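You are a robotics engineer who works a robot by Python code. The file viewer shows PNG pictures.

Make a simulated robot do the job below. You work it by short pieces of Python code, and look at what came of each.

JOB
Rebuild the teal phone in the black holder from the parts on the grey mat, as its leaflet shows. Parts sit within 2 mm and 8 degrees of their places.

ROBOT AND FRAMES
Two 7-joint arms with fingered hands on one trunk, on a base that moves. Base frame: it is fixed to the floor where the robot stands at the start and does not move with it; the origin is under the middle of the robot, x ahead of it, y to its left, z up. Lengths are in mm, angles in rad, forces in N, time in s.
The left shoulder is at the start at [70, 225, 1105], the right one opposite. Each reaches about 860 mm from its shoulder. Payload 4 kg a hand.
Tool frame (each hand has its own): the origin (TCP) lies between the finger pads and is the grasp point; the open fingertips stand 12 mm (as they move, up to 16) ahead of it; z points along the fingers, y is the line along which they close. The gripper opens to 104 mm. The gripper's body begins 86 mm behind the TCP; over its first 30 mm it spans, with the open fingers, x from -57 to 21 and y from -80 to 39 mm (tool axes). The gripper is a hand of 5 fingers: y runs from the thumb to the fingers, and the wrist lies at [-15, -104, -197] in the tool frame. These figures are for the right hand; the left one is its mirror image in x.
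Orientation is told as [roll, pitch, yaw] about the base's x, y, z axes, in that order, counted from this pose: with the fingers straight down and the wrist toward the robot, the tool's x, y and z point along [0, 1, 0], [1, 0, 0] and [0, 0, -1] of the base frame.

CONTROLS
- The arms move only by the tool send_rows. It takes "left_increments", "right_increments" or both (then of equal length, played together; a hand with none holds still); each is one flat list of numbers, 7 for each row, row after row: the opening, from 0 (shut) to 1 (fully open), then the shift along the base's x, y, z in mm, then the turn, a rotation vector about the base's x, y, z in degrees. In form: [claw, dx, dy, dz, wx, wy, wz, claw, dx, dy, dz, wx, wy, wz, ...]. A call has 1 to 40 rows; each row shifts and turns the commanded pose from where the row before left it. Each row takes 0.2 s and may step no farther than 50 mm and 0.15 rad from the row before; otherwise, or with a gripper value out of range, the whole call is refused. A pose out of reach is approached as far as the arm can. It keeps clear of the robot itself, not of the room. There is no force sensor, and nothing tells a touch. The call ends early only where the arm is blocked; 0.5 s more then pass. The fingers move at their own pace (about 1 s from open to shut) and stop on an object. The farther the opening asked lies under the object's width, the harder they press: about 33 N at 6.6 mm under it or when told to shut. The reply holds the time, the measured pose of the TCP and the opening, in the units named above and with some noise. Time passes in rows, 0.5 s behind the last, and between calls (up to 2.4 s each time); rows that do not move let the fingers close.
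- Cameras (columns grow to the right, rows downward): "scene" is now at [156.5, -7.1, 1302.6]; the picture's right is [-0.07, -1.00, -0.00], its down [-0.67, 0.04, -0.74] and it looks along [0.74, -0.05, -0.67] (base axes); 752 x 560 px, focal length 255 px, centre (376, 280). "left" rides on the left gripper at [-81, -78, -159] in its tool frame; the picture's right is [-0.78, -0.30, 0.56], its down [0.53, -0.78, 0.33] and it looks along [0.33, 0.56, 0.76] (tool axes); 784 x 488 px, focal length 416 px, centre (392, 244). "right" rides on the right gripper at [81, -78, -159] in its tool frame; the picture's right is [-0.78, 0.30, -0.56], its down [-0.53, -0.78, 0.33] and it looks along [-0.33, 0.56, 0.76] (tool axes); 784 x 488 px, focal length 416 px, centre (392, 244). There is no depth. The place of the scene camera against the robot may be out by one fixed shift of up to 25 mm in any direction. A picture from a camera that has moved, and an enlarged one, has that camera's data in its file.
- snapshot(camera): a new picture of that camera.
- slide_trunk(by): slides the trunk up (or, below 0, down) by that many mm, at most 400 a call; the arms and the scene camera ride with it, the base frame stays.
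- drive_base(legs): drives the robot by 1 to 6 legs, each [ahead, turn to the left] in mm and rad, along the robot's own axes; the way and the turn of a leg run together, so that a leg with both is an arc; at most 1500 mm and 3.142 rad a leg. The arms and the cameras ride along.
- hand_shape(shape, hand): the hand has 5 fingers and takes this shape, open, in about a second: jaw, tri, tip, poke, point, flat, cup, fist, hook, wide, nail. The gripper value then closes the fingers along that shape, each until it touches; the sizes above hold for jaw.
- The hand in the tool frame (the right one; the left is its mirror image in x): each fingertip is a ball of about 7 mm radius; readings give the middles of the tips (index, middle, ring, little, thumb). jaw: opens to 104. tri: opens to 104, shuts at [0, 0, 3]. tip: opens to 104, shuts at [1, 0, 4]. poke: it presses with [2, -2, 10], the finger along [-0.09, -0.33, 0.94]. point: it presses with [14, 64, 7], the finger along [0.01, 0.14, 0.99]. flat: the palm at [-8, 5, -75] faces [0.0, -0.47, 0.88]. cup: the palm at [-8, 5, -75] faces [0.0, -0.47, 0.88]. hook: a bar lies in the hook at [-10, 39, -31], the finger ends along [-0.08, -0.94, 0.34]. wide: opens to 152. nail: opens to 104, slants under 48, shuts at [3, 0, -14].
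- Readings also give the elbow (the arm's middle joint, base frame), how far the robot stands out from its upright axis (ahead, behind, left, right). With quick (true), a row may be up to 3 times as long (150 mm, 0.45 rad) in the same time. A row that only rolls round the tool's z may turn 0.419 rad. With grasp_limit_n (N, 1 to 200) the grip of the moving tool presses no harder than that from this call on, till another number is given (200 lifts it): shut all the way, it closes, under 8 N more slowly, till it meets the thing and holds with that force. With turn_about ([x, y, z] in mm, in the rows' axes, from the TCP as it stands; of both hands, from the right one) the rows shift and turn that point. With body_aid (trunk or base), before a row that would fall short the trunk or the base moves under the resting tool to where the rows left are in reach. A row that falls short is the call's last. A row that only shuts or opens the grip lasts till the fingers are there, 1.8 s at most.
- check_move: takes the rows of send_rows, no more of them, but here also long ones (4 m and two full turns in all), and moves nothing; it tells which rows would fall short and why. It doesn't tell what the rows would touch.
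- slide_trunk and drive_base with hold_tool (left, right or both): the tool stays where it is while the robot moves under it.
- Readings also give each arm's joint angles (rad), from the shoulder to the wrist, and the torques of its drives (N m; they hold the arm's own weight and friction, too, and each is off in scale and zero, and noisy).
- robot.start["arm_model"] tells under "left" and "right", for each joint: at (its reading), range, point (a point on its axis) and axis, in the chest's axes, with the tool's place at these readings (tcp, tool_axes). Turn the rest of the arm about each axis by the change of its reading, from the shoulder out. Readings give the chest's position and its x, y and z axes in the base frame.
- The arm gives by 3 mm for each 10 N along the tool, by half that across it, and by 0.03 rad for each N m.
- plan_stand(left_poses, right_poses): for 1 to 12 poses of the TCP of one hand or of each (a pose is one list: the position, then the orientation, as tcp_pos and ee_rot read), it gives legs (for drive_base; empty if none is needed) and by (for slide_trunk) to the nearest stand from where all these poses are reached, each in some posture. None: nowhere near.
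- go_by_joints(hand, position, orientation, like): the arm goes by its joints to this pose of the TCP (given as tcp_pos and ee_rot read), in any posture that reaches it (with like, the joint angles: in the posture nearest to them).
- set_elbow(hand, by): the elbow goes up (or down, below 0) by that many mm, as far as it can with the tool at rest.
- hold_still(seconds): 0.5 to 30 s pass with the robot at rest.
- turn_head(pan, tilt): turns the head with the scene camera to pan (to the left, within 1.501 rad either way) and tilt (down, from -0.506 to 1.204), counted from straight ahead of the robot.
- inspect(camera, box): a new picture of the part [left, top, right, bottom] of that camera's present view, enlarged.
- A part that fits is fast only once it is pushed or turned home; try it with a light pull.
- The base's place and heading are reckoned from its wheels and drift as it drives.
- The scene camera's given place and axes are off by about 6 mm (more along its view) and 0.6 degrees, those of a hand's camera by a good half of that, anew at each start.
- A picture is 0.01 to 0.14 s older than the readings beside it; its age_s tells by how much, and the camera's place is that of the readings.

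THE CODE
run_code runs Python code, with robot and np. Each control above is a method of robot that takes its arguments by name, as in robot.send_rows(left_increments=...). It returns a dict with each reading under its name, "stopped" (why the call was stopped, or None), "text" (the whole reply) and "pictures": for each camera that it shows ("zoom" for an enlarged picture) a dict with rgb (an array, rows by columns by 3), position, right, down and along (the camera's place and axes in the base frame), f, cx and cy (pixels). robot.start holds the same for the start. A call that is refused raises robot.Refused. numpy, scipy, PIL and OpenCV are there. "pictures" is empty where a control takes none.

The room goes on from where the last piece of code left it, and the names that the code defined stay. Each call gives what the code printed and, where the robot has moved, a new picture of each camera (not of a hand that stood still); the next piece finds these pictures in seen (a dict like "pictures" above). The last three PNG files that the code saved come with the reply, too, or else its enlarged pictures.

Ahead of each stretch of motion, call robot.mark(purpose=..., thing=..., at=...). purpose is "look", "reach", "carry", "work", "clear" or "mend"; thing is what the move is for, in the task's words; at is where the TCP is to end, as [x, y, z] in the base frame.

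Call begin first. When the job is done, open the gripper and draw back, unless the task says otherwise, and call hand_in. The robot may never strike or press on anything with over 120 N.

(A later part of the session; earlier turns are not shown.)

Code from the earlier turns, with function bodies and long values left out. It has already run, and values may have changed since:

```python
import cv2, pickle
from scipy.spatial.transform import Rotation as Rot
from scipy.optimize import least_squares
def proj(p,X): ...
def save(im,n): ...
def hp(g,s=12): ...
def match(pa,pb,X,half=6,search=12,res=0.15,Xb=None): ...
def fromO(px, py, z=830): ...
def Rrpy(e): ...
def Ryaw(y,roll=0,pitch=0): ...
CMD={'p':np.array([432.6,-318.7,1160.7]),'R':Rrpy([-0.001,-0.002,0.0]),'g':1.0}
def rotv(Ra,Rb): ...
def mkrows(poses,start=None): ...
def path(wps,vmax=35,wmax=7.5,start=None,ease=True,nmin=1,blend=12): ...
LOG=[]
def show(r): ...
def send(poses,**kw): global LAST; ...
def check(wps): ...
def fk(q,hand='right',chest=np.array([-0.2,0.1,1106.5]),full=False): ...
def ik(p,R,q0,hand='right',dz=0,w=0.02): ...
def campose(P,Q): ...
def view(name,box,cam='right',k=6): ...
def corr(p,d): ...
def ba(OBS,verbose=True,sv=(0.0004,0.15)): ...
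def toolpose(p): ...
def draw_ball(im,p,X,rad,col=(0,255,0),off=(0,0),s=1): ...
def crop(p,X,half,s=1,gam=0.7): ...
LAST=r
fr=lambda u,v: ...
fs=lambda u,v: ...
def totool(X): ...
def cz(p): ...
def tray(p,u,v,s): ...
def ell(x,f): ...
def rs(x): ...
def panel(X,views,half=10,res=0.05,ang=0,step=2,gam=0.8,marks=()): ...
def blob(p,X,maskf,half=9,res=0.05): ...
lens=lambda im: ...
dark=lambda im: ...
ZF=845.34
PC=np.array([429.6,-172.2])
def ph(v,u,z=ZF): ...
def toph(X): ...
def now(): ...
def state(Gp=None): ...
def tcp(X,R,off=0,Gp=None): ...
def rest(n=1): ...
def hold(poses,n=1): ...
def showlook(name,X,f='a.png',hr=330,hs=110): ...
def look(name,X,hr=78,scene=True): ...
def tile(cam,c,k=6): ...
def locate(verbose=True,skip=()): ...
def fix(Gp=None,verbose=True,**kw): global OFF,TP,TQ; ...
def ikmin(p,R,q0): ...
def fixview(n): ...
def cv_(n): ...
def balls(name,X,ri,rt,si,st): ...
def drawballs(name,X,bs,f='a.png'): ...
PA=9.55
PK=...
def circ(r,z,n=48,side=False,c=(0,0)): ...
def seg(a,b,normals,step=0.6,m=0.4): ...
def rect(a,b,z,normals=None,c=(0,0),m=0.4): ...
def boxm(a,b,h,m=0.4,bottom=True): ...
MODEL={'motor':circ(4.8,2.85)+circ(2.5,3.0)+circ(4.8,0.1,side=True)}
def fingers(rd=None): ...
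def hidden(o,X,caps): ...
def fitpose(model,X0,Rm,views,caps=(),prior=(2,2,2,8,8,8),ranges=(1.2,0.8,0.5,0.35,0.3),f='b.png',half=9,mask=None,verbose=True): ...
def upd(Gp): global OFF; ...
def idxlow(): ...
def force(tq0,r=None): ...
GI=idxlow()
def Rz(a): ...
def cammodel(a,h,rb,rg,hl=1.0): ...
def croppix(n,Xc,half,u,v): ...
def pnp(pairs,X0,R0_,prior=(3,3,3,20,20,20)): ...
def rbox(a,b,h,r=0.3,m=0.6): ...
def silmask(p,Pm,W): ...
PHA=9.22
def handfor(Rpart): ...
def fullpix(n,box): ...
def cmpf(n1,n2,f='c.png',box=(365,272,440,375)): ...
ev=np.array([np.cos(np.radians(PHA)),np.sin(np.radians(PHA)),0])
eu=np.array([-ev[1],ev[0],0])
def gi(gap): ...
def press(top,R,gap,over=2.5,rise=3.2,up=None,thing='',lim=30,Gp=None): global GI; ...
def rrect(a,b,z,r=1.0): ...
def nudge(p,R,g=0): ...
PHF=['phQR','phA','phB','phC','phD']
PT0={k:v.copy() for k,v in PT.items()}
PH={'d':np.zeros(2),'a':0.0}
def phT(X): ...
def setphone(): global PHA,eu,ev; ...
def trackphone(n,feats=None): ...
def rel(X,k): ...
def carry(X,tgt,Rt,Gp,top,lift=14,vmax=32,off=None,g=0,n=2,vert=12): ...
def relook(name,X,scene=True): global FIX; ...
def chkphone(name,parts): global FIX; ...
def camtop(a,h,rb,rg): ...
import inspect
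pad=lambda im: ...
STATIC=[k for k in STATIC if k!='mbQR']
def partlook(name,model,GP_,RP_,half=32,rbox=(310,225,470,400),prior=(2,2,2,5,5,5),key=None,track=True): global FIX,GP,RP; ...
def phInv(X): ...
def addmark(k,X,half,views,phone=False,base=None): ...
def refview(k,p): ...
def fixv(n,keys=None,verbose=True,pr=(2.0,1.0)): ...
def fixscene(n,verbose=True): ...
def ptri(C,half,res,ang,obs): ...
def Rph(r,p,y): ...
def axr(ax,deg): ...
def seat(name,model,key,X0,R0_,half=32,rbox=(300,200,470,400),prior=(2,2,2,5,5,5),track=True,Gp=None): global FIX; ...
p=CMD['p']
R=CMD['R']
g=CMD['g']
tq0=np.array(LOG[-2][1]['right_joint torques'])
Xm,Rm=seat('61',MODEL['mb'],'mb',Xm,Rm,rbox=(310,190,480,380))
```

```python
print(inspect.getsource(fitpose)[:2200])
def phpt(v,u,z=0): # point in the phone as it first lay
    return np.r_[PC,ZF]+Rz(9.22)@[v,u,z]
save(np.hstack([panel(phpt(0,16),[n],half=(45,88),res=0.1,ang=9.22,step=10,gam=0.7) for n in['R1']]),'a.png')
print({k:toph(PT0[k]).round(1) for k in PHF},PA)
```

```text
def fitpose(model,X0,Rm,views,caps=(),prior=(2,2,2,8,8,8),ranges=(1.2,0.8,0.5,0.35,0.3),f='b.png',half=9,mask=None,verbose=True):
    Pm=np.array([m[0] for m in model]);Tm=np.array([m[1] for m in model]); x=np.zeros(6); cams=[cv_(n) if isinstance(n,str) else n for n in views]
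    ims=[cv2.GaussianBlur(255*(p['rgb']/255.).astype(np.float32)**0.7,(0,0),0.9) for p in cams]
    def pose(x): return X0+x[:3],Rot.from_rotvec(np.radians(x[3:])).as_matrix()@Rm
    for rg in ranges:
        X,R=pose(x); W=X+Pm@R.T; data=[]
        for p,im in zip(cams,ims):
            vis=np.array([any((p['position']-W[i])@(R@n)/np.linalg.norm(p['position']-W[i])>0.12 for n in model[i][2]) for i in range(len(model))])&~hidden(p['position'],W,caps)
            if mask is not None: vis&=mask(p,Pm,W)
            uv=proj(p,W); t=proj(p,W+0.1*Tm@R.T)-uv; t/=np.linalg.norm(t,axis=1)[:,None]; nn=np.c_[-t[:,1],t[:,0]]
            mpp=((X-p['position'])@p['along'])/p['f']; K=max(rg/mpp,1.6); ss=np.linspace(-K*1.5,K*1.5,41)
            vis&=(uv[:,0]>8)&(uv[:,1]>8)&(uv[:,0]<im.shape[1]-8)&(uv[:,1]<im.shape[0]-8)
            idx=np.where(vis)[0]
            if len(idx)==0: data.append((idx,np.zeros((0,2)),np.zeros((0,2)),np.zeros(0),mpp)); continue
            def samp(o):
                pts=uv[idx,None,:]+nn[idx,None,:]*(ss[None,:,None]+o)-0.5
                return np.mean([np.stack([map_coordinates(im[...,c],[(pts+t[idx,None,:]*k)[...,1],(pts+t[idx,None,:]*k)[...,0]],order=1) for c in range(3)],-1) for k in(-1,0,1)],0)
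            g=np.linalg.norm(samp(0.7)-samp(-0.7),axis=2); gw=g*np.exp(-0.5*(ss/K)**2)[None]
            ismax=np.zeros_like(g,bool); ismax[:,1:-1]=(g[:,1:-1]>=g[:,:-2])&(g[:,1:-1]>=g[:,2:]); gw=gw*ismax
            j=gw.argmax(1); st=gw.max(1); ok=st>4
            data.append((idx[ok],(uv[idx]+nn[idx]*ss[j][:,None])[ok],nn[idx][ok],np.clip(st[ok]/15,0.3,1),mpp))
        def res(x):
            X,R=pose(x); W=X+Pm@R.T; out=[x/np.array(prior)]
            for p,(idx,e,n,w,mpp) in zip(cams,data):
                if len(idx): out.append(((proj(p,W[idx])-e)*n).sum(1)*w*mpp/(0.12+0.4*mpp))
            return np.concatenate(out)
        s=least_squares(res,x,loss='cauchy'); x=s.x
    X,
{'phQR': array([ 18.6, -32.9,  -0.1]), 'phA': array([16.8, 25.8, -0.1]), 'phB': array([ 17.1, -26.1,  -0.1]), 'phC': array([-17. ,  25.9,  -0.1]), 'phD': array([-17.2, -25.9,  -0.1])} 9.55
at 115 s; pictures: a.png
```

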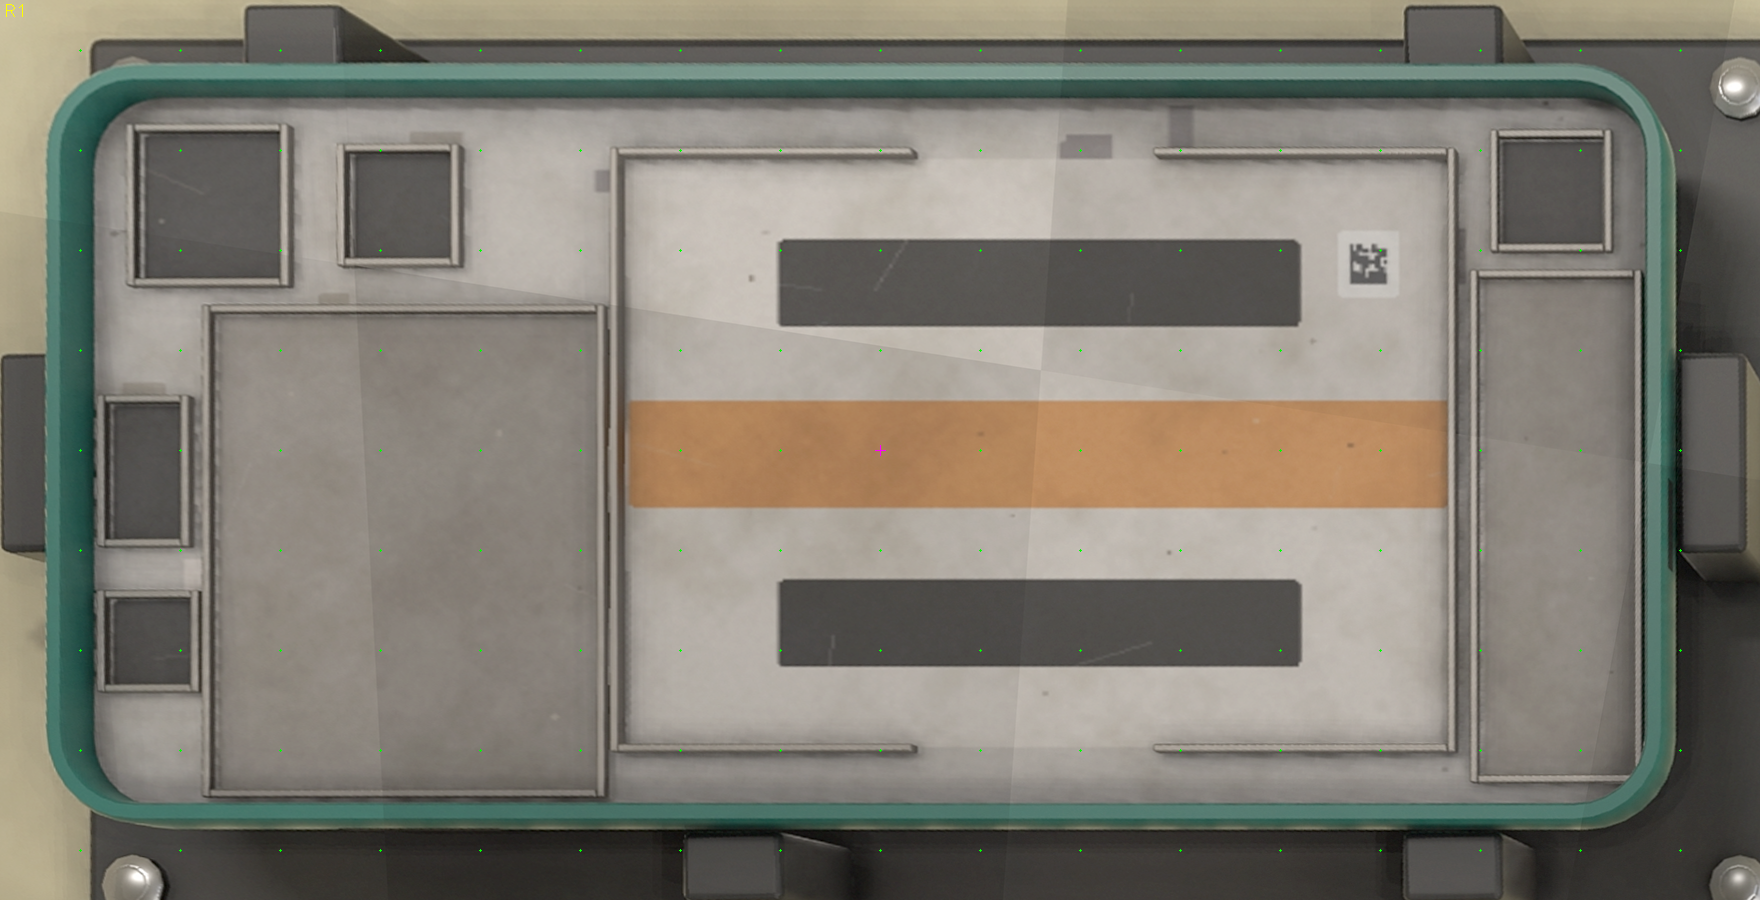

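```python
def patch(p,X,R,m,half,res):
    n=int(round(half/res)); s=(np.arange(2*n)-n+0.5)*res; A,B=np.meshgrid(-s,-s,indexing='ij')
    W=X+(np.c_[A.ravel(),B.ravel(),0*A.ravel()]+m)@R.T; uv=proj(p,W)-0.5
    if uv.min()<4 or uv[:,0].max()>p['rgb'].shape[1]-5 or uv[:,1].max()>p['rgb'].shape[0]-5: return None
    im=cv2.remap(p['rgb'],uv[:,0].reshape(A.shape).astype(np.float32),uv[:,1].reshape(A.shape).astype(np.float32),cv2.INTER_CUBIC).astype(np.float32)
    return cv2.GaussianBlur(255*(im/255)**0.7,(0,0),1.2)
def track(feats,refs,X0,R0_,views,prior=(2,2,2,5,5,5),thr=0.88,search=(2.5,0.8),verbose=True,res=0.1):
    """feats: (point in the part, half size); refs: (view, X, R) with the part's pose known"""
    x=np.zeros(6); pose=lambda x:(X0+x[:3],Rot.from_rotvec(np.radians(x[3:])).as_matrix()@R0_)
    cams={n:cv_(n) for n in views}; RC=[(cv_(n),X,R) for n,X,R in refs]
    for sr in search:
        X,R=pose(x); ob=[]
        for n,p in cams.items():
            d=R.T@(p['position']-X); d/=np.linalg.norm(d)
            order=sorted(RC,key=lambda r:-d@(r[2].T@(r[0]['position']-r[1]))/np.linalg.norm(r[0]['position']-r[1])-(0.02 if r[0]['cam']==p['cam'] else 0))[:2]
            for i,(m,h) in enumerate(feats):
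                m=np.array(m,float); B=patch(p,X,R,m,h+sr,res)
                if B is None: continue
                for q,Xr,Rr_ in order:
                    A=patch(q,Xr,Rr_,m,h,res)
                    if A is None: continue
                    c=cv2.matchTemplate(B,A,cv2.TM_CCOEFF_NORMED); a,b=np.unravel_index(np.argmax(c),c.shape)
                    if not(0<a<c.shape[0]-1 and 0<b<c.shape[1]-1) or c[a,b]<thr: continue
                    da=0.5*(c[a-1,b]-c[a+1,b])/(c[a-1,b]-2*c[a,b]+c[a+1,b]); db=0.5*(c[a,b-1]-c[a,b+1])/(c[a,b-1]-2*c[a,b]+c[a,b+1])
                    o=(c.shape[0]-1)/2; mm=m+[-(a+da-o)*res,-(b+db-o)*res,0]
                    ob.append((n,i,m,proj(p,X+R@mm)[0],((X-p['position'])@p['along'])/p['f'])); break
        def rs(x):
            X,R=pose(x); return np.concatenate([x/np.array(prior)]+[(proj(cams[n],X+R@m)[0]-uv)*mpp/(0.06+0.15*mpp) for n,i,m,uv,mpp in ob])
        s=least_squares(rs,x,loss='cauchy',f_scale=1.5); x=s.x
    sd=np.sqrt(np.diag(np.linalg.pinv(s.jac.T@s.jac)))
    if verbose: print('track n',{n:[i for k,i,*_ in ob if k==n] for n in views},'rms',np.sqrt((s.fun[6:]**2).mean()).round(2) if ob else None,'sd',sd)
    return pose(x)
# the phone
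PC3=np.r_[PC,ZF]; PR0=Rz(9.22)
PHFE=[((v,u,z),h) for v,u,z,h in[(21,26,0,2.5),(12.5,26,0,2.5),(21,-26,0,2.5),(12.5,-26,0,2.5),(-13,26,0,2.5),(-21.5,26,0,2.5),(-13,-26,0,2.5),(-21.5,-26,0,2.5),(18.6,-32.9,0,3.5),
      (5,39.5,0,2.5),(-5.6,39.5,0,2.5),(5,-39.5,0,2.5),(-5.6,-39.5,0,2.5),(-29.5,41,1.2,1.8),(-29.5,-41,1.2,2),(-29.5,12,1.2,2),(-29.5,-12,1.2,2),(29.5,12,1.2,2),(29.5,-12,1.2,2),(29.5,41.5,1.2,2.5),(29.5,-41.5,1.2,2.5),
      (-33.5,92.5,5,5),(33.5,92.5,5,5),(-33.5,-60,5,5),(33.5,-60,5,5)]]
PHREF=[(n,PC3,PR0) for n in['S0','R0','R1','R2']]
def phpose(): return phT(PC3),Rz(PHA)
def trackph(views,verbose=True,feats=None):
    X,R=track(feats or PHFE,PHREF,*phpose(),views,prior=(1,1,0.001,0.001,0.001,1),search=(1.2,0.5),verbose=verbose,thr=0.9)
    PH.update(d=(X-PC3)[:2],a=Rot.from_matrix(R).as_euler('xyz',degrees=True)[2]-9.22); setphone(); print('phone',PH['d'],round(PH['a'],2))
PHsave=dict(PH)
trackph(['S59']); X59,R59=PK['mb']+(-0.53*ev+0.22*eu+[0,0,1.19]),Rph(0.35,-0.1,3.46)
trackph(['S61']); FIX=STATIC+PHF; fix(GI); fixview('R61b'); fixview('R61'); trackph(['R61b']); trackph(['S61','R61b'])
MBFE=[((v,u,z),h) for v,u,z,h in[(-13.3,3,2.4,2.8),(-21,12,2.4,1.8),(-21,-6,2.4,1.8),(-5.8,-6,2.4,1.8),(-5.8,12,2.4,1.8),(4.6,-1,2.4,1.8),(4.6,13,2.4,1.8),(16.8,-1,2.4,1.8),(16.8,13,2.4,1.8),
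     (-11.5,-15.4,2,2.2),(-0.6,-15.4,2,2.2),(11,-15.4,2,2.2),(18,-15.4,2,2.2),(-15.5,-14,1.2,2.2),(-19.5,-9.5,1.2,2.2),(-14,-10,1.2,2.2),(-0.5,-5,1.3,2),(1.5,-12,1.8,2),(-13,16.3,1.2,1.8),(-18.5,14.5,1.2,1.6),(11.5,-6,1.2,2.5),(-1.5,0,1.3,2.2)]]
MBREF=[(n,np.array([537.45,54.32,834.8]),Rz(9.2)) for n in['R52','L0','S52']]+[('S59',X59,R59)]
Xm,Rm=track(MBFE,MBREF,Xm,Rm,['R61b','S61']); print('rel',rel(Xm,'mb'),'rpy',Rot.from_matrix(Rz(PHA).T@Rm).as_euler('xyz',degrees=True))
def corners(X,R,a,b,key): return np.array([rel(X+R@[s*a,t*b,0],key) for s,t in((-1,1),(-1,-1),(1,-1),(1,1))])
print('NL NR FR FL\n',corners(Xm,Rm,23.4,18.9,'mb'))
```

```text
track n {'S59': [0, 1, 2, 3, 4, 5, 6, 7, 8, 11, 12, 14, 15, 16, 20, 23, 24]} rms 0.42 sd [0.04 0.03 0.   0.   0.   0.05]
phone [-0.11  0.29] 0.52
track n {'S61': [4, 5, 7, 10, 12, 16, 23]} rms 0.65 sd [0.06 0.06 0.   0.   0.   0.08]
phone [-0.17  0.31] 0.52
locate n 3 rot mrad [-1.06  1.25  1.85] shift [-1.41  0.19 -0.96] sd [0.16 0.18 0.34] rms 0.04 []
grip point [ 398.4  -112.09  848.64] off [2.19 0.3  0.06] rpy [-0.02  2.84 98.31]
track n {'R61b': [4, 5, 9, 10, 15]} rms 2.16 sd [0.12 0.07 0.   0.   0.   0.21]
phone [-0.14  0.19] 0.54
track n {'S61': [4, 5, 7, 10, 12, 16, 23], 'R61b': [4, 5, 9, 10, 15]} rms 1.59 sd [0.03 0.04 0.   0.   0.   0.06]
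phone [-0.15  0.24] 0.5
track n {'R61b': [1, 3, 5, 9, 10, 13, 14, 15, 16, 17, 18, 19], 'S61': [1, 2, 9, 10, 13, 14, 15, 19]} rms 0.68 sd [0.03 0.04 0.07 0.22 0.25 0.12]
rel [-1.06  0.11  1.04] rpy [0.03 0.29 3.32]
NL NR FR FL
 [[-25.52  17.62   1.17]
 [-23.33 -20.11   1.15]
 [ 23.39 -17.4    0.91]
 [ 21.2   20.34   0.93]]
at 115 s; pictures: 1355_zoom.png, 1356_zoom.png, 1357_zoom.png
```

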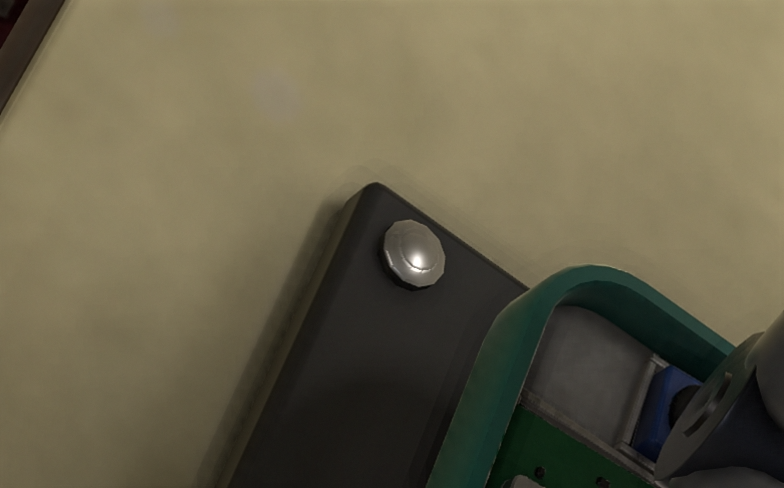

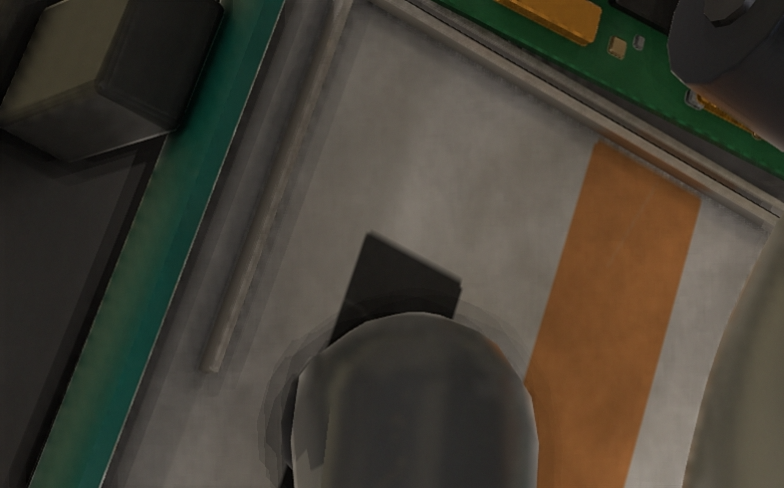

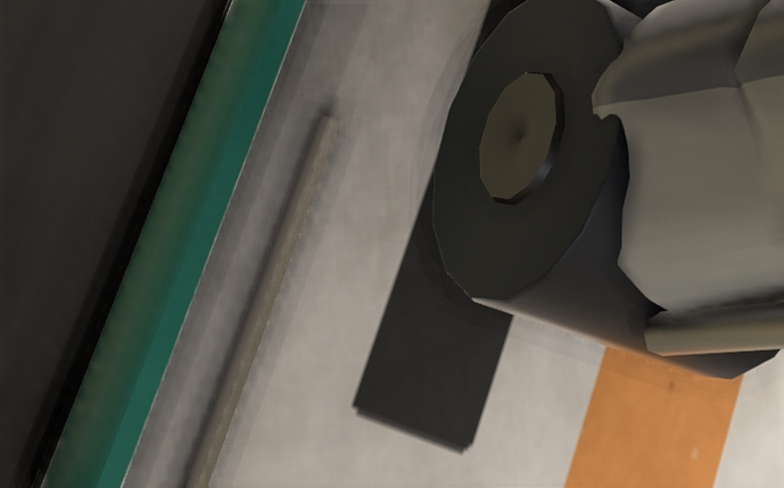

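```python
def mbstate(name,rbox=(300,190,490,400),X0=None,R0_=None,feats=None,refs=None,key='mb',ab=(23.4,18.9),Gp=None,show=True,hr=460,**kw):
    global FIX,Xm,Rm
    FIX=STATIC; view('S'+name,[345,280,510,400],'scene'); fixscene('S'+name,False); trackph(['S'+name],False)
    FIX=STATIC+PHF; X=fix(GI if Gp is None else Gp); print('hand point',rel(X,key)); view('R'+name,list(rbox)); fixview('R'+name)
    Xm,Rm=track(feats or MBFE,refs or MBREF,Xm if X0 is None else X0,Rm if R0_ is None else R0_,['R'+name,'S'+name],**kw)
    print('rel',rel(Xm,key),'rpy',Rot.from_matrix(Rz(PHA).T@Rm).as_euler('xyz',degrees=True)); print('NL NR FR FL\n',corners(Xm,Rm,*ab,key))
    if show:
        a=crop(cv_('R'+name),Xm,hr,1.0,0.65)[0]; b=crop(cv_('S'+name),Xm,int(hr/3.3),3.3,0.65)[0]
        h=max(a.shape[0],b.shape[0]); pad=lambda im:np.pad(im,((0,h-im.shape[0]),(0,0),(0,0))); save(np.hstack([pad(a),pad(b)]),'a.png')
p=CMD['p']; R=CMD['R']; g=CMD['g']
send([(p-s*ev,R,g) for s in(0.8,1.6,2.4,3.0)])
mbstate('62')
```

```text
t 115.6 tcp [402.8, -139.4, 841.8] err [ 1.58 -0.97  0.85] rpy [-0.17  2.81 98.2 ] gap 40.4 tips [  1.3  27.  -12.8] [  2.2 -27.8 -15.2] stop None
   q [1.525, 0.991, -1.723, 2.051, 1.881, -0.962, -0.808] tq [11.32, -0.07, 3.86, 2.16, 0.14, -0.34, -0.13] elbow [265.8, -491.4, 1094.5] chest [-0.9, 0.2, 1106.4]
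phone [-0.14  0.28] 0.51
locate n 7 rot mrad [-0.65  0.78 -0.08] shift [0.74 1.23 0.18] sd [0.12 0.14 0.23] rms 0.04 []
grip point [ 395.8  -113.01  849.64] off [ 2.56 -0.11  1.06] rpy [-0.04  2.84 98.28]
hand point [-12.89   0.71   4.3 ]
track n {'R62': [1, 2, 3, 5, 6, 9, 10, 13, 14, 15, 16, 17, 19], 'S62': [1, 2, 9, 10, 13, 14, 15, 17]} rms 1.48 sd [0.04 0.04 0.1  0.32 0.29 0.14]
rel [-1.04  0.09  1.1 ] rpy [ 0.46 -0.04  3.24]
NL NR FR FL
 [[-25.47  17.63   1.24]
 [-23.33 -20.11   0.93]
 [ 23.39 -17.46   0.96]
 [ 21.26  20.28   1.26]]
at 116 s; pictures: scene, a.png
```

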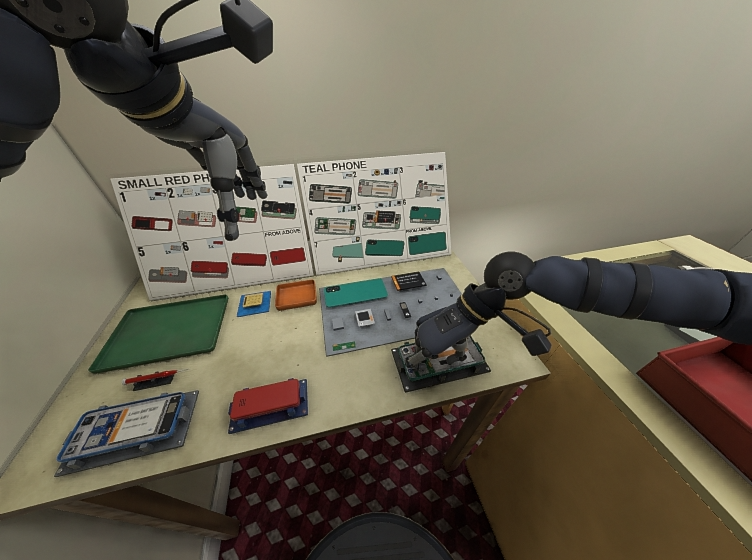

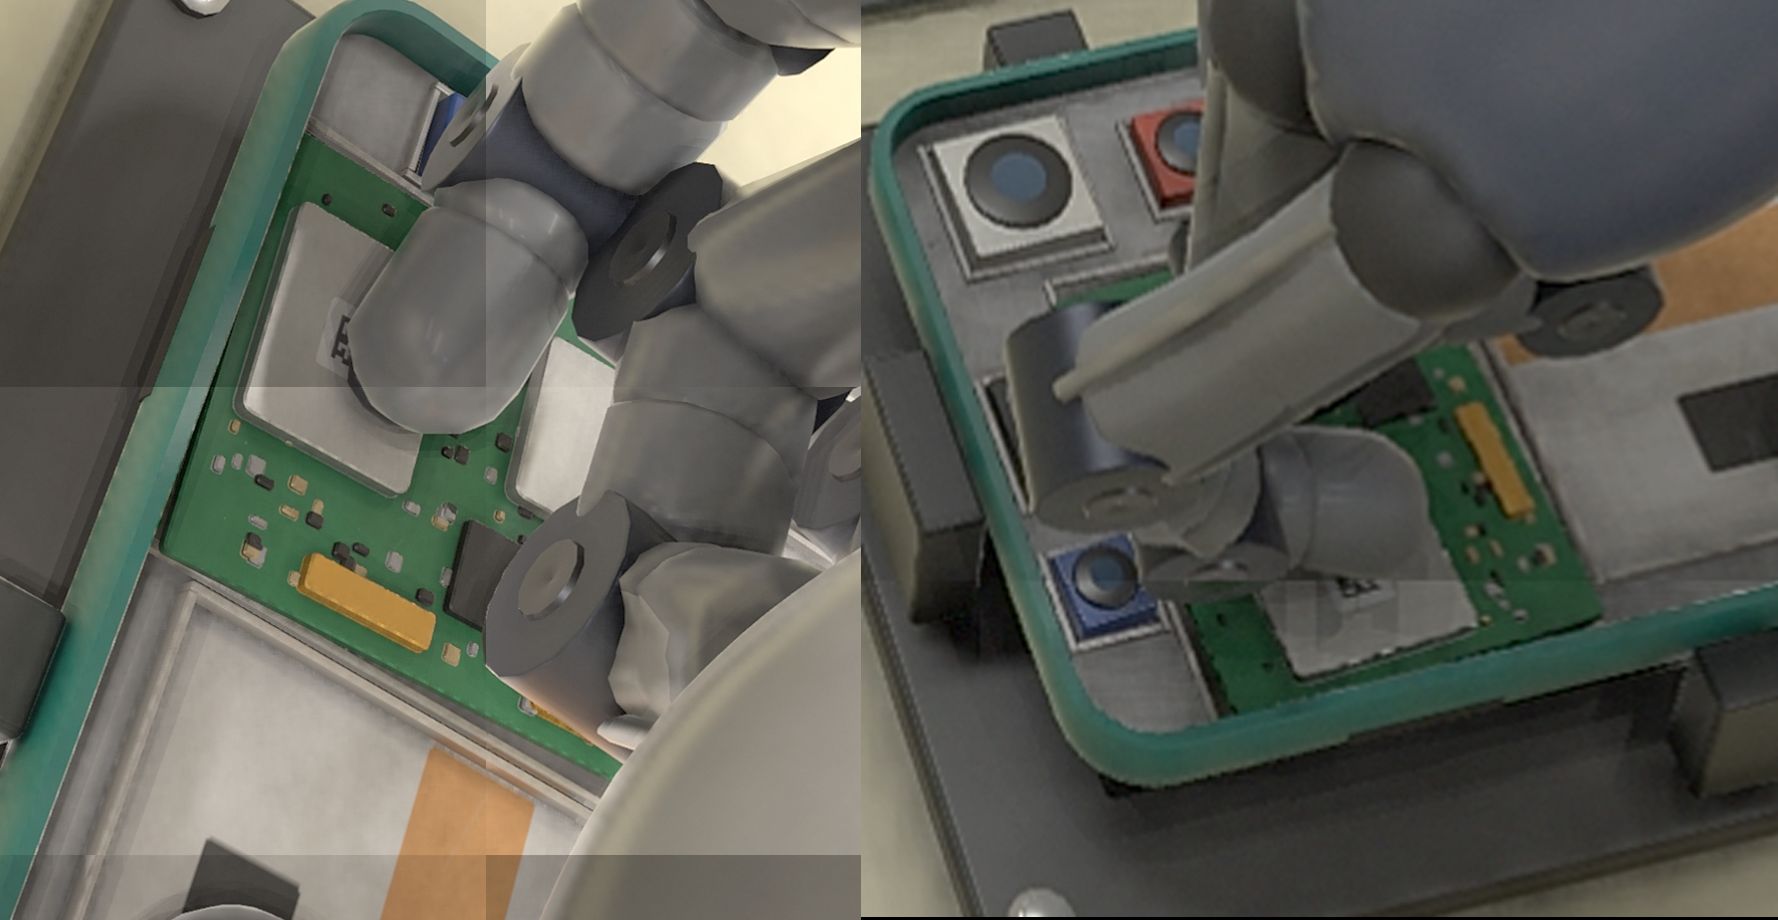

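```python
R=CMD['R']; g=CMD['g']; offF=np.array([0.5,0.0,-1.2])
def P_(key,v,u,z): return PK[key]+v*ev+u*eu+[0,0,z]
robot.mark(purpose="mend", thing="main board: square it in its pocket", at=[float(x) for x in tcp(P_('mb',-6,-2.5,2.2),R,offF,GI)])
ps=path([(tcp(P_('mb',-11,0.3,5.6),R,offF,GI),R,g),(tcp(P_('mb',-2.0,-2.5,5.6),R,offF,GI),R,g),(tcp(P_('mb',-2.0,-2.5,2.1),R,offF,GI),R,g)],vmax=5,blend=1.5)
send(ps); tqF=np.array(LAST['right_joint torques']); mbstate('63')
```

```text
t 116.9 tcp [413.5, -140.7, 840.7] err [-1.05 -0.83 -0.32] rpy [ 0.06  3.04 98.49] gap 41.0 tips [  1.9  27.3 -13.9] [  2.2 -27.8 -15.2] stop None
   q [1.518, 0.969, -1.712, 2.004, 1.901, -0.977, -0.836] tq [12.27, 0.06, 5.32, 0.74, -0.33, 0.23, -0.17] elbow [272.6, -485.9, 1095.2] chest [-1.3, 0.3, 1106.4]
phone [0.03 0.19] 0.44
locate n 8 rot mrad [-0.62  0.04 -0.88] shift [ 1.08  0.61 -0.45] sd [0.08 0.06 0.15] rms 0.03 []
grip point [ 406.67 -113.2   848.82] off [0.09 1.13 0.18] rpy [ 0.1   2.98 98.49]
hand point [-2.43 -1.21  3.48]
track n {'R63': [0, 1, 2, 3, 4, 7, 9, 10, 13, 14, 15, 16, 17, 18, 19, 20], 'S63': [0, 1, 2, 4, 9, 10, 13, 14, 15, 18, 19]} rms 0.72 sd [0.03 0.04 0.06 0.2  0.19 0.11]
rel [ 0.83 -0.42  0.76] rpy [-1.09 -0.18  2.17]
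NL NR FR FL
 [[-23.27  17.57   0.33]
 [-21.84 -20.19   1.05]
 [ 24.93 -18.42   1.19]
 [ 23.5   19.35   0.47]]
at 117 s; pictures: scene, right, a.png
```

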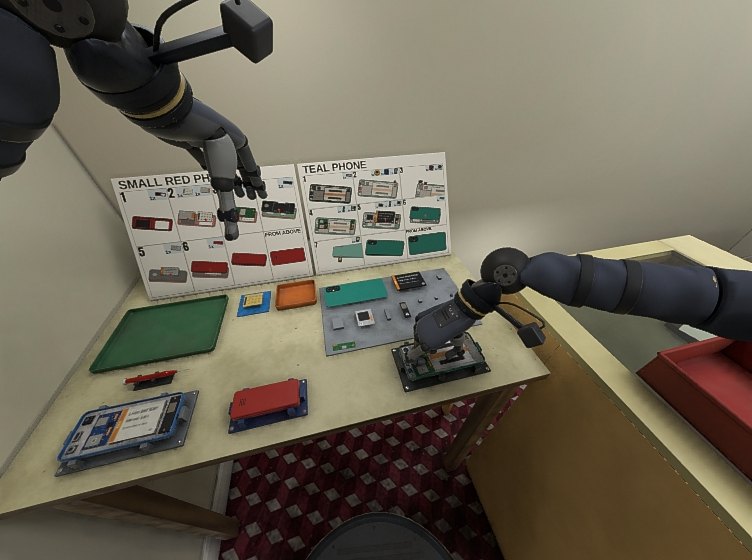

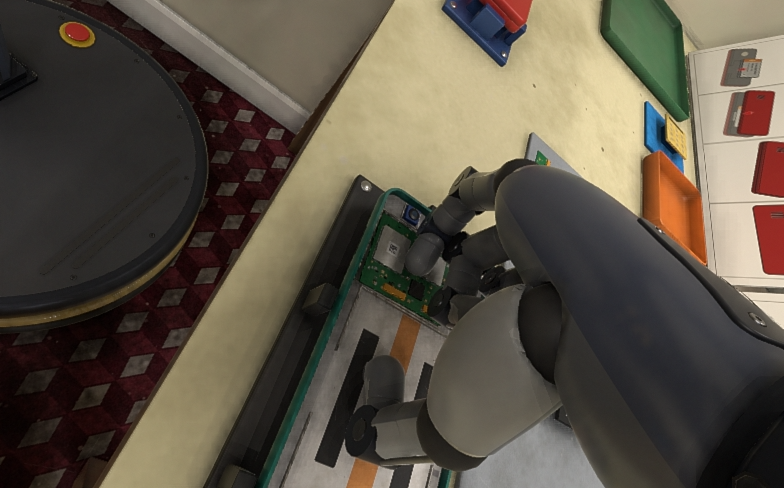

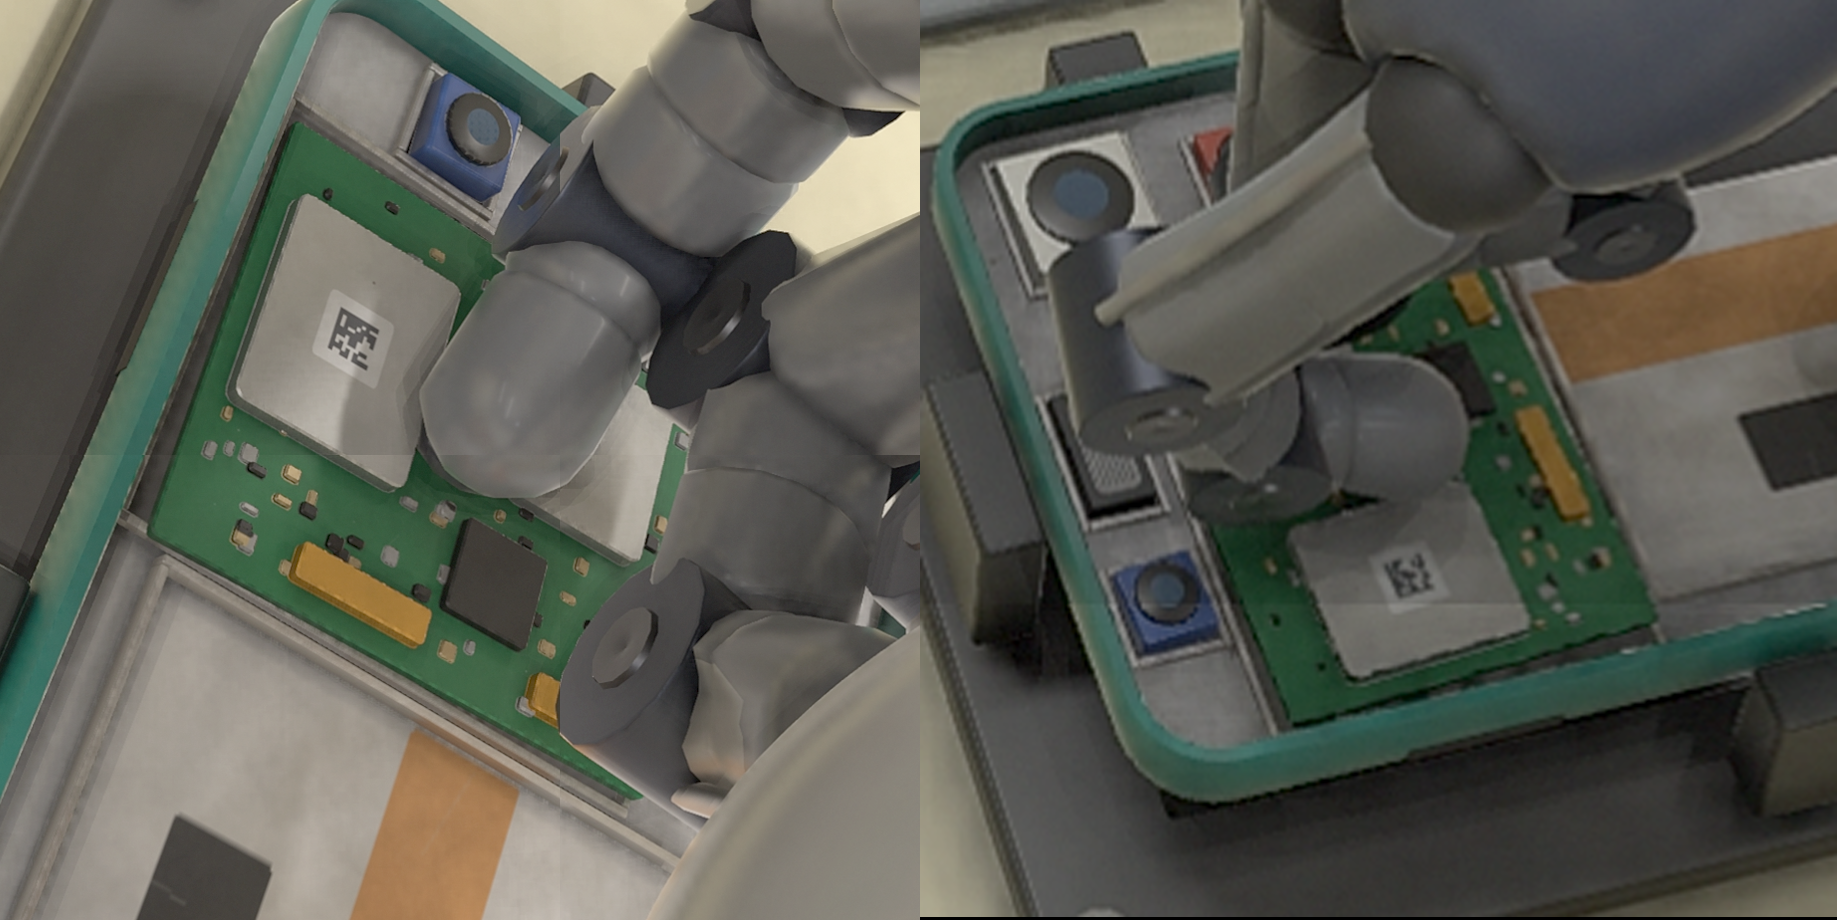

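```python
p=CMD['p']; d=-0.6*ev+0.8*eu
send([(p+s*d+[0,0,-0.1*s],R,g) for s in(1.0,2.0,3.0,4.0)])
mbstate('64')
```

```text
t 118.1 tcp [411.8, -138.1, 840.8] err [ 0.15 -0.98  0.18] rpy [ 0.    3.09 98.32] gap 39.6 tips [  1.9  26.  -13.4] [  2.2 -27.8 -15.2] stop None
   q [1.518, 0.967, -1.714, 2.014, 1.888, -0.97, -0.82] tq [12.16, -0.45, 5.1, 2.01, 0.26, 0.09, -0.19] elbow [273.7, -484.3, 1091.8] chest [-0.9, 0.0, 1106.4]
phone [-0.22  0.12] 0.46
locate n 7 rot mrad [-0.44  0.79 -0.25] shift [-0.35  0.06 -0.07] sd [0.11 0.14 0.23] rms 0.03 []
grip point [ 405.09 -111.05  847.84] off [ 1.41  0.53 -0.4 ] rpy [ 0.01  2.99 98.35]
hand point [-3.36  1.2   2.5 ]
track n {'R64': [1, 2, 3, 9, 10, 13, 14, 15, 16, 17, 18, 19], 'S64': [1, 2, 9, 10, 11, 13, 14, 15, 17, 19]} rms 0.63 sd [0.03 0.04 0.08 0.23 0.27 0.11]
rel [ 0.79 -0.42  0.59] rpy [-1.19  0.19  2.05]
NL NR FR FL
 [[-23.28  17.63   0.27]
 [-21.92 -20.14   1.06]
 [ 24.85 -18.46   0.9 ]
 [ 23.49  19.31   0.12]]
at 118 s; pictures: scene, a.png
```

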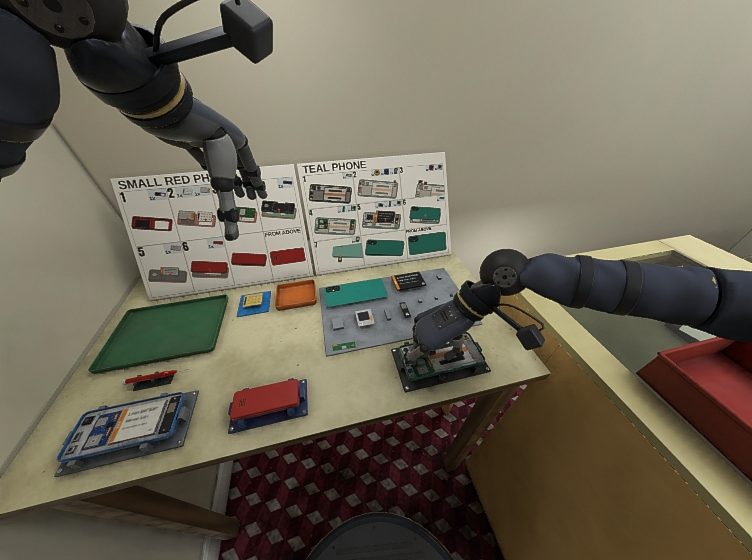

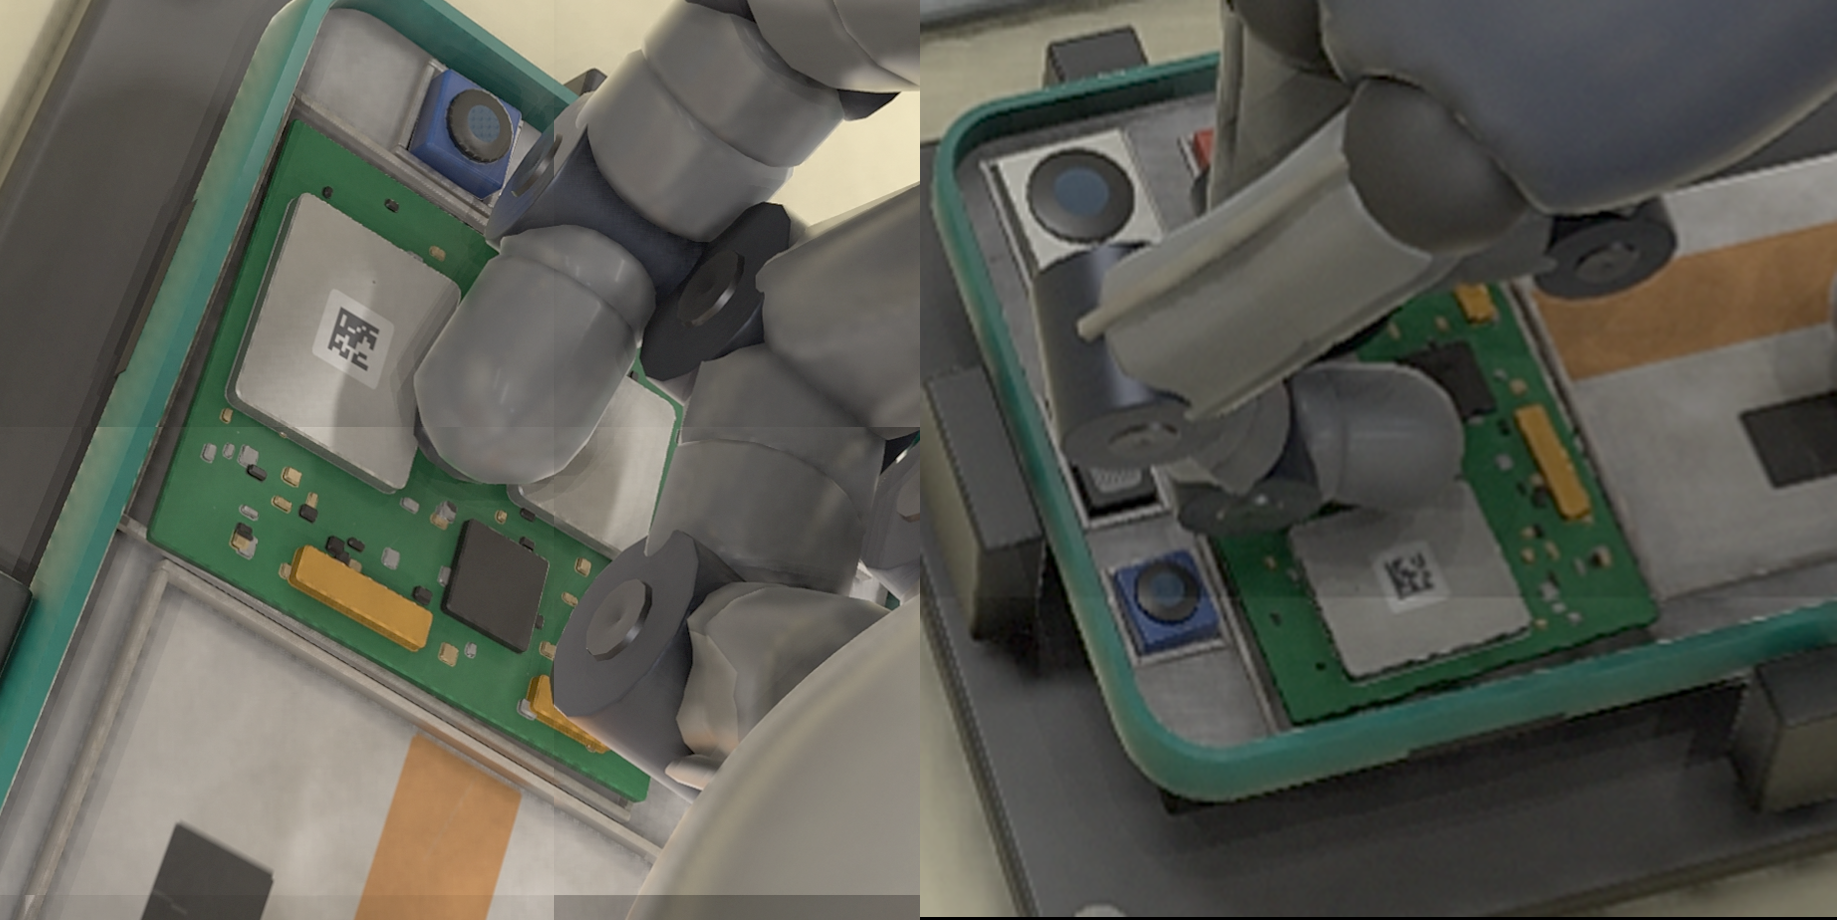

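```python
p=CMD['p']; d=-1.0*ev+0.15*eu
send([(p+s*d+[0,0,-0.08*s],R,g) for s in(1.0,2.0,3.0,4.0)])
mbstate('65')
```

```text
t 119.4 tcp [409.2, -137.1, 840.9] err [1.59 0.1  0.6 ] rpy [-0.11  2.81 98.15] gap 41.6 tips [  0.8  28.  -13.9] [  2.2 -27.8 -15.2] stop None
   q [1.517, 0.976, -1.712, 2.028, 1.883, -0.967, -0.813] tq [11.14, -0.28, 4.35, 2.0, 0.19, -0.26, -0.18] elbow [272.3, -487.3, 1089.9] chest [-1.0, 0.1, 1106.4]
phone [-0.18  0.27] 0.48
locate n 7 rot mrad [ 1.08  0.82 -0.07] shift [-0.29  1.08 -0.1 ] sd [0.11 0.14 0.23] rms 0.03 []
grip point [ 401.51 -111.1   848.48] off [1.87 0.56 0.56] rpy [-0.06  2.88 98.3 ]
hand point [-6.94  1.62  3.14]
track n {'R65': [0, 1, 2, 3, 5, 9, 10, 13, 14, 15, 16, 17, 18, 19], 'S65': [1, 2, 9, 10, 13, 14, 15, 19]} rms 1.31 sd [0.04 0.05 0.08 0.23 0.26 0.13]
rel [ 0.64 -0.38  0.59] rpy [-1.2  -0.17  2.13]
NL NR FR FL
 [[-23.44  17.64   0.13]
 [-22.04 -20.13   0.92]
 [ 24.73 -18.39   1.06]
 [ 23.33  19.37   0.27]]
at 119 s; pictures: scene, right, a.png
```

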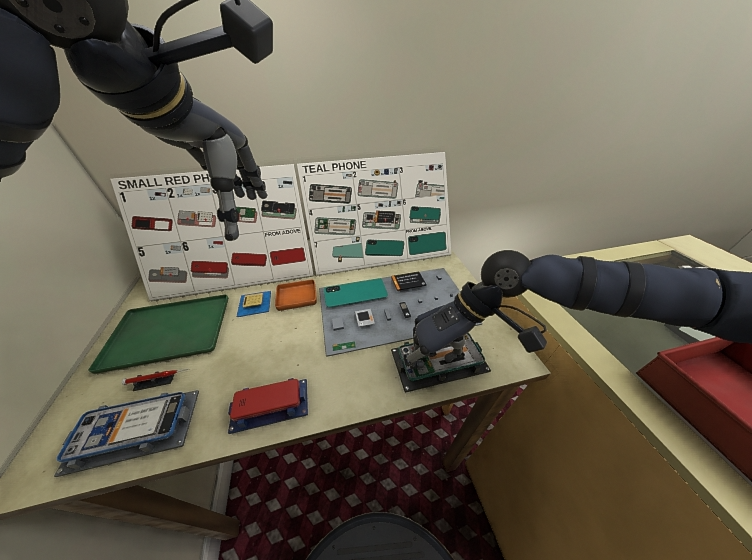

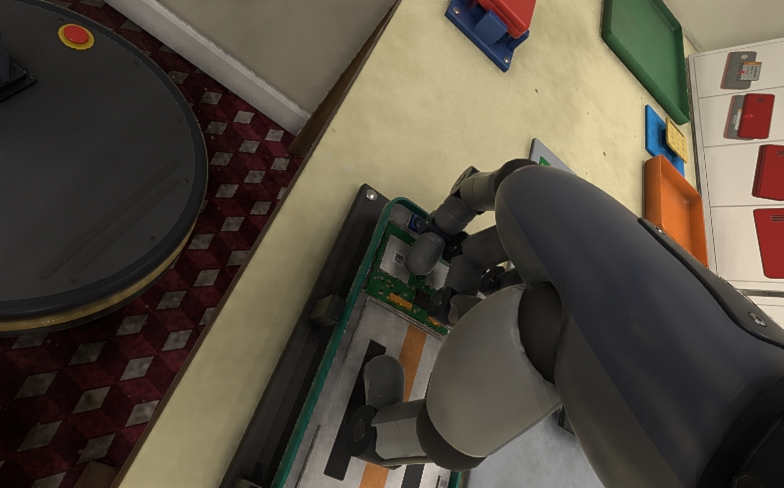

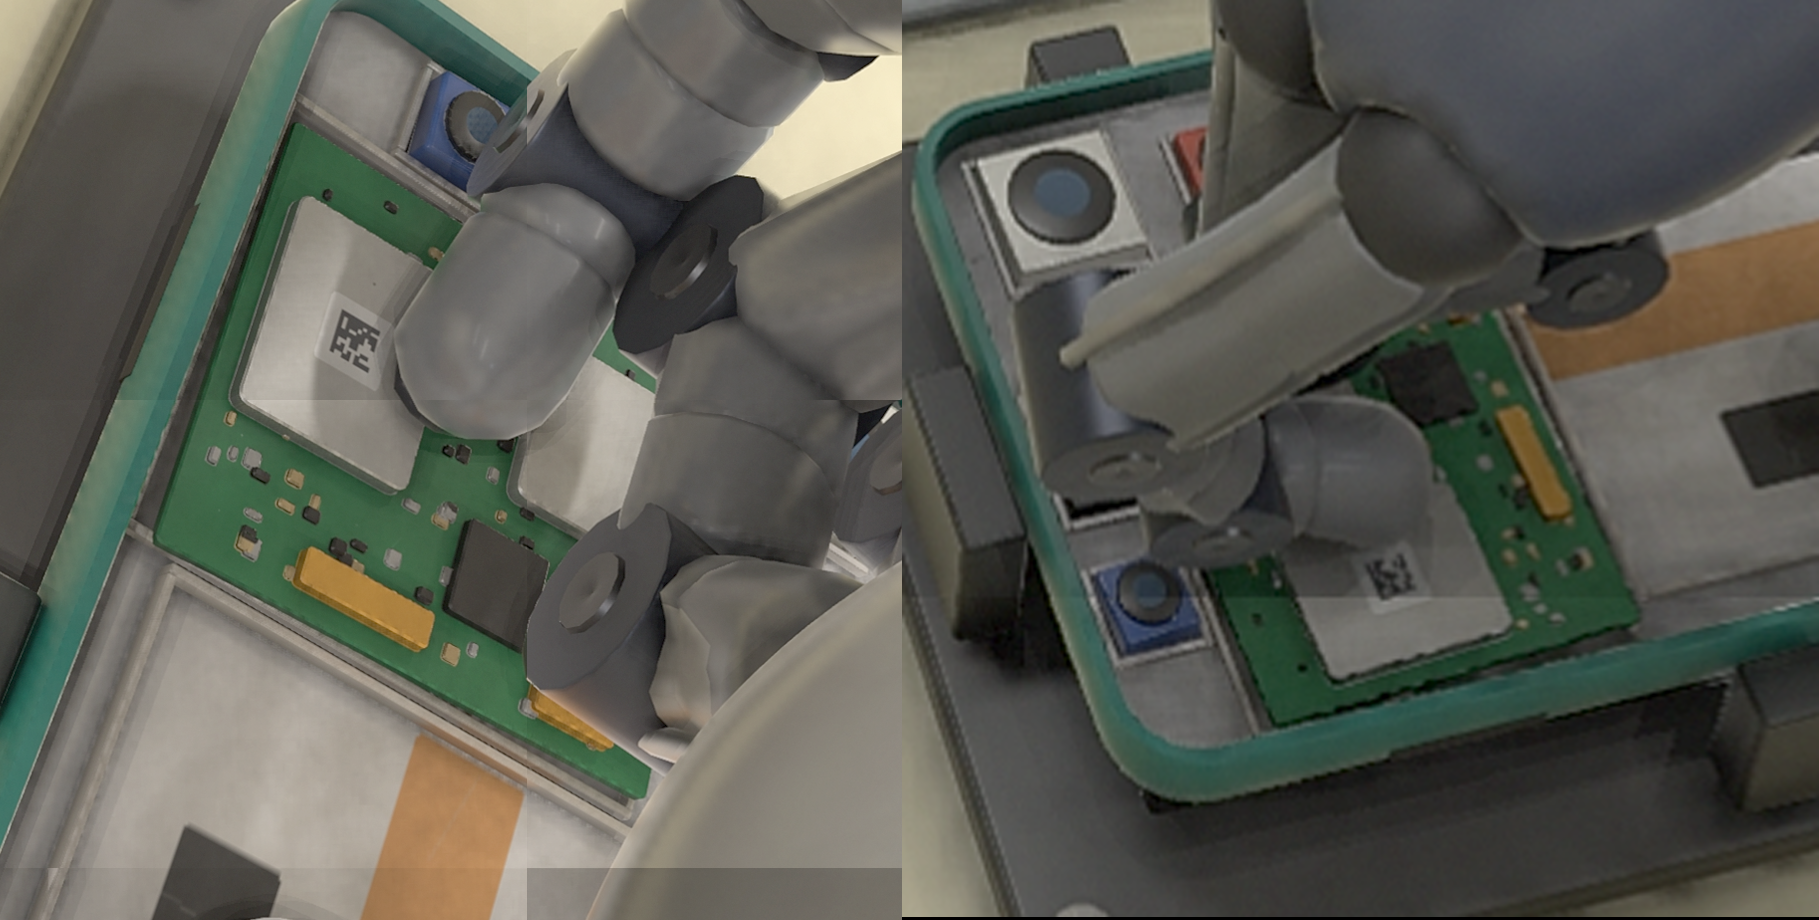

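```python
GT=np.array([4.0,-22.3,-8.8]); R1=CMD['R']; Rq=axr(ev,7)@Ryaw(99.5); offF=np.array([0.5,0.2,-1.2])
robot.mark(purpose="mend", thing="main board: square it in its pocket", at=[float(x) for x in tcp(P_('mb',-14,-18,1.6),Rq,offF,GT)])
ps=path([(CMD['p']+[0,0,6],R1,g)],vmax=4,ease=False); st=dict(p=ps[-1][0],R=R1,g=g)
ps+=path([(tcp(P_('mb',-14,-24.5,9),Rq,offF,GT),Rq,g),(tcp(P_('mb',-14,-24.5,2.6),Rq,offF,GT),Rq,g)],vmax=12,wmax=4,start=st,blend=3)
send(hold(ps,1)); tqF=np.array(LAST['right_joint torques']); mbstate('66',Gp=GT,rbox=(300,220,490,430))
```

```text
t 121.1 tcp [397.6, -116.2, 842.3] err [-0.96 -1.51 -0.82] rpy [ 0.23 -7.05 99.29] gap 41.0 tips [  0.4  27.6 -13.2] [  2.2 -27.8 -15.2] stop None
   q [1.414, 1.004, -1.648, 2.023, 2.019, -0.887, -0.965] tq [12.92, 1.07, 6.39, 1.83, 0.53, 0.37, -0.17] elbow [261.6, -490.1, 1072.8] chest [-0.7, 0.1, 1106.3]
phone [-0.17  0.28] 0.61
locate n 2 rot mrad [-0.39  0.17  0.88] shift [-0.55  0.26 -0.17] sd [0.15 0.48 0.59] rms 0.0 []
grip point [ 398.91 -137.85  847.51] off [ 0.46  0.39 -1.63] rpy [ 0.35 -7.1  99.39]
hand point [-13.93 -24.27   2.17]
track n {'R66': [0, 1, 2, 3, 4, 5, 9, 10, 13, 14, 15, 16, 17, 18, 19, 20, 21], 'S66': [0, 1, 2, 3, 5, 9, 10, 13, 14, 15, 16, 19]} rms 0.95 sd [0.03 0.04 0.06 0.19 0.23 0.1 ]
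rel [ 0.48 -0.19  1.16] rpy [-0.02  0.17  2.34]
NL NR FR FL
 [[-23.68  17.74   1.22]
 [-22.13 -20.03   1.24]
 [ 24.63 -18.12   1.1 ]
 [ 23.08  19.65   1.08]]
at 121 s; pictures: scene, right, a.png
```

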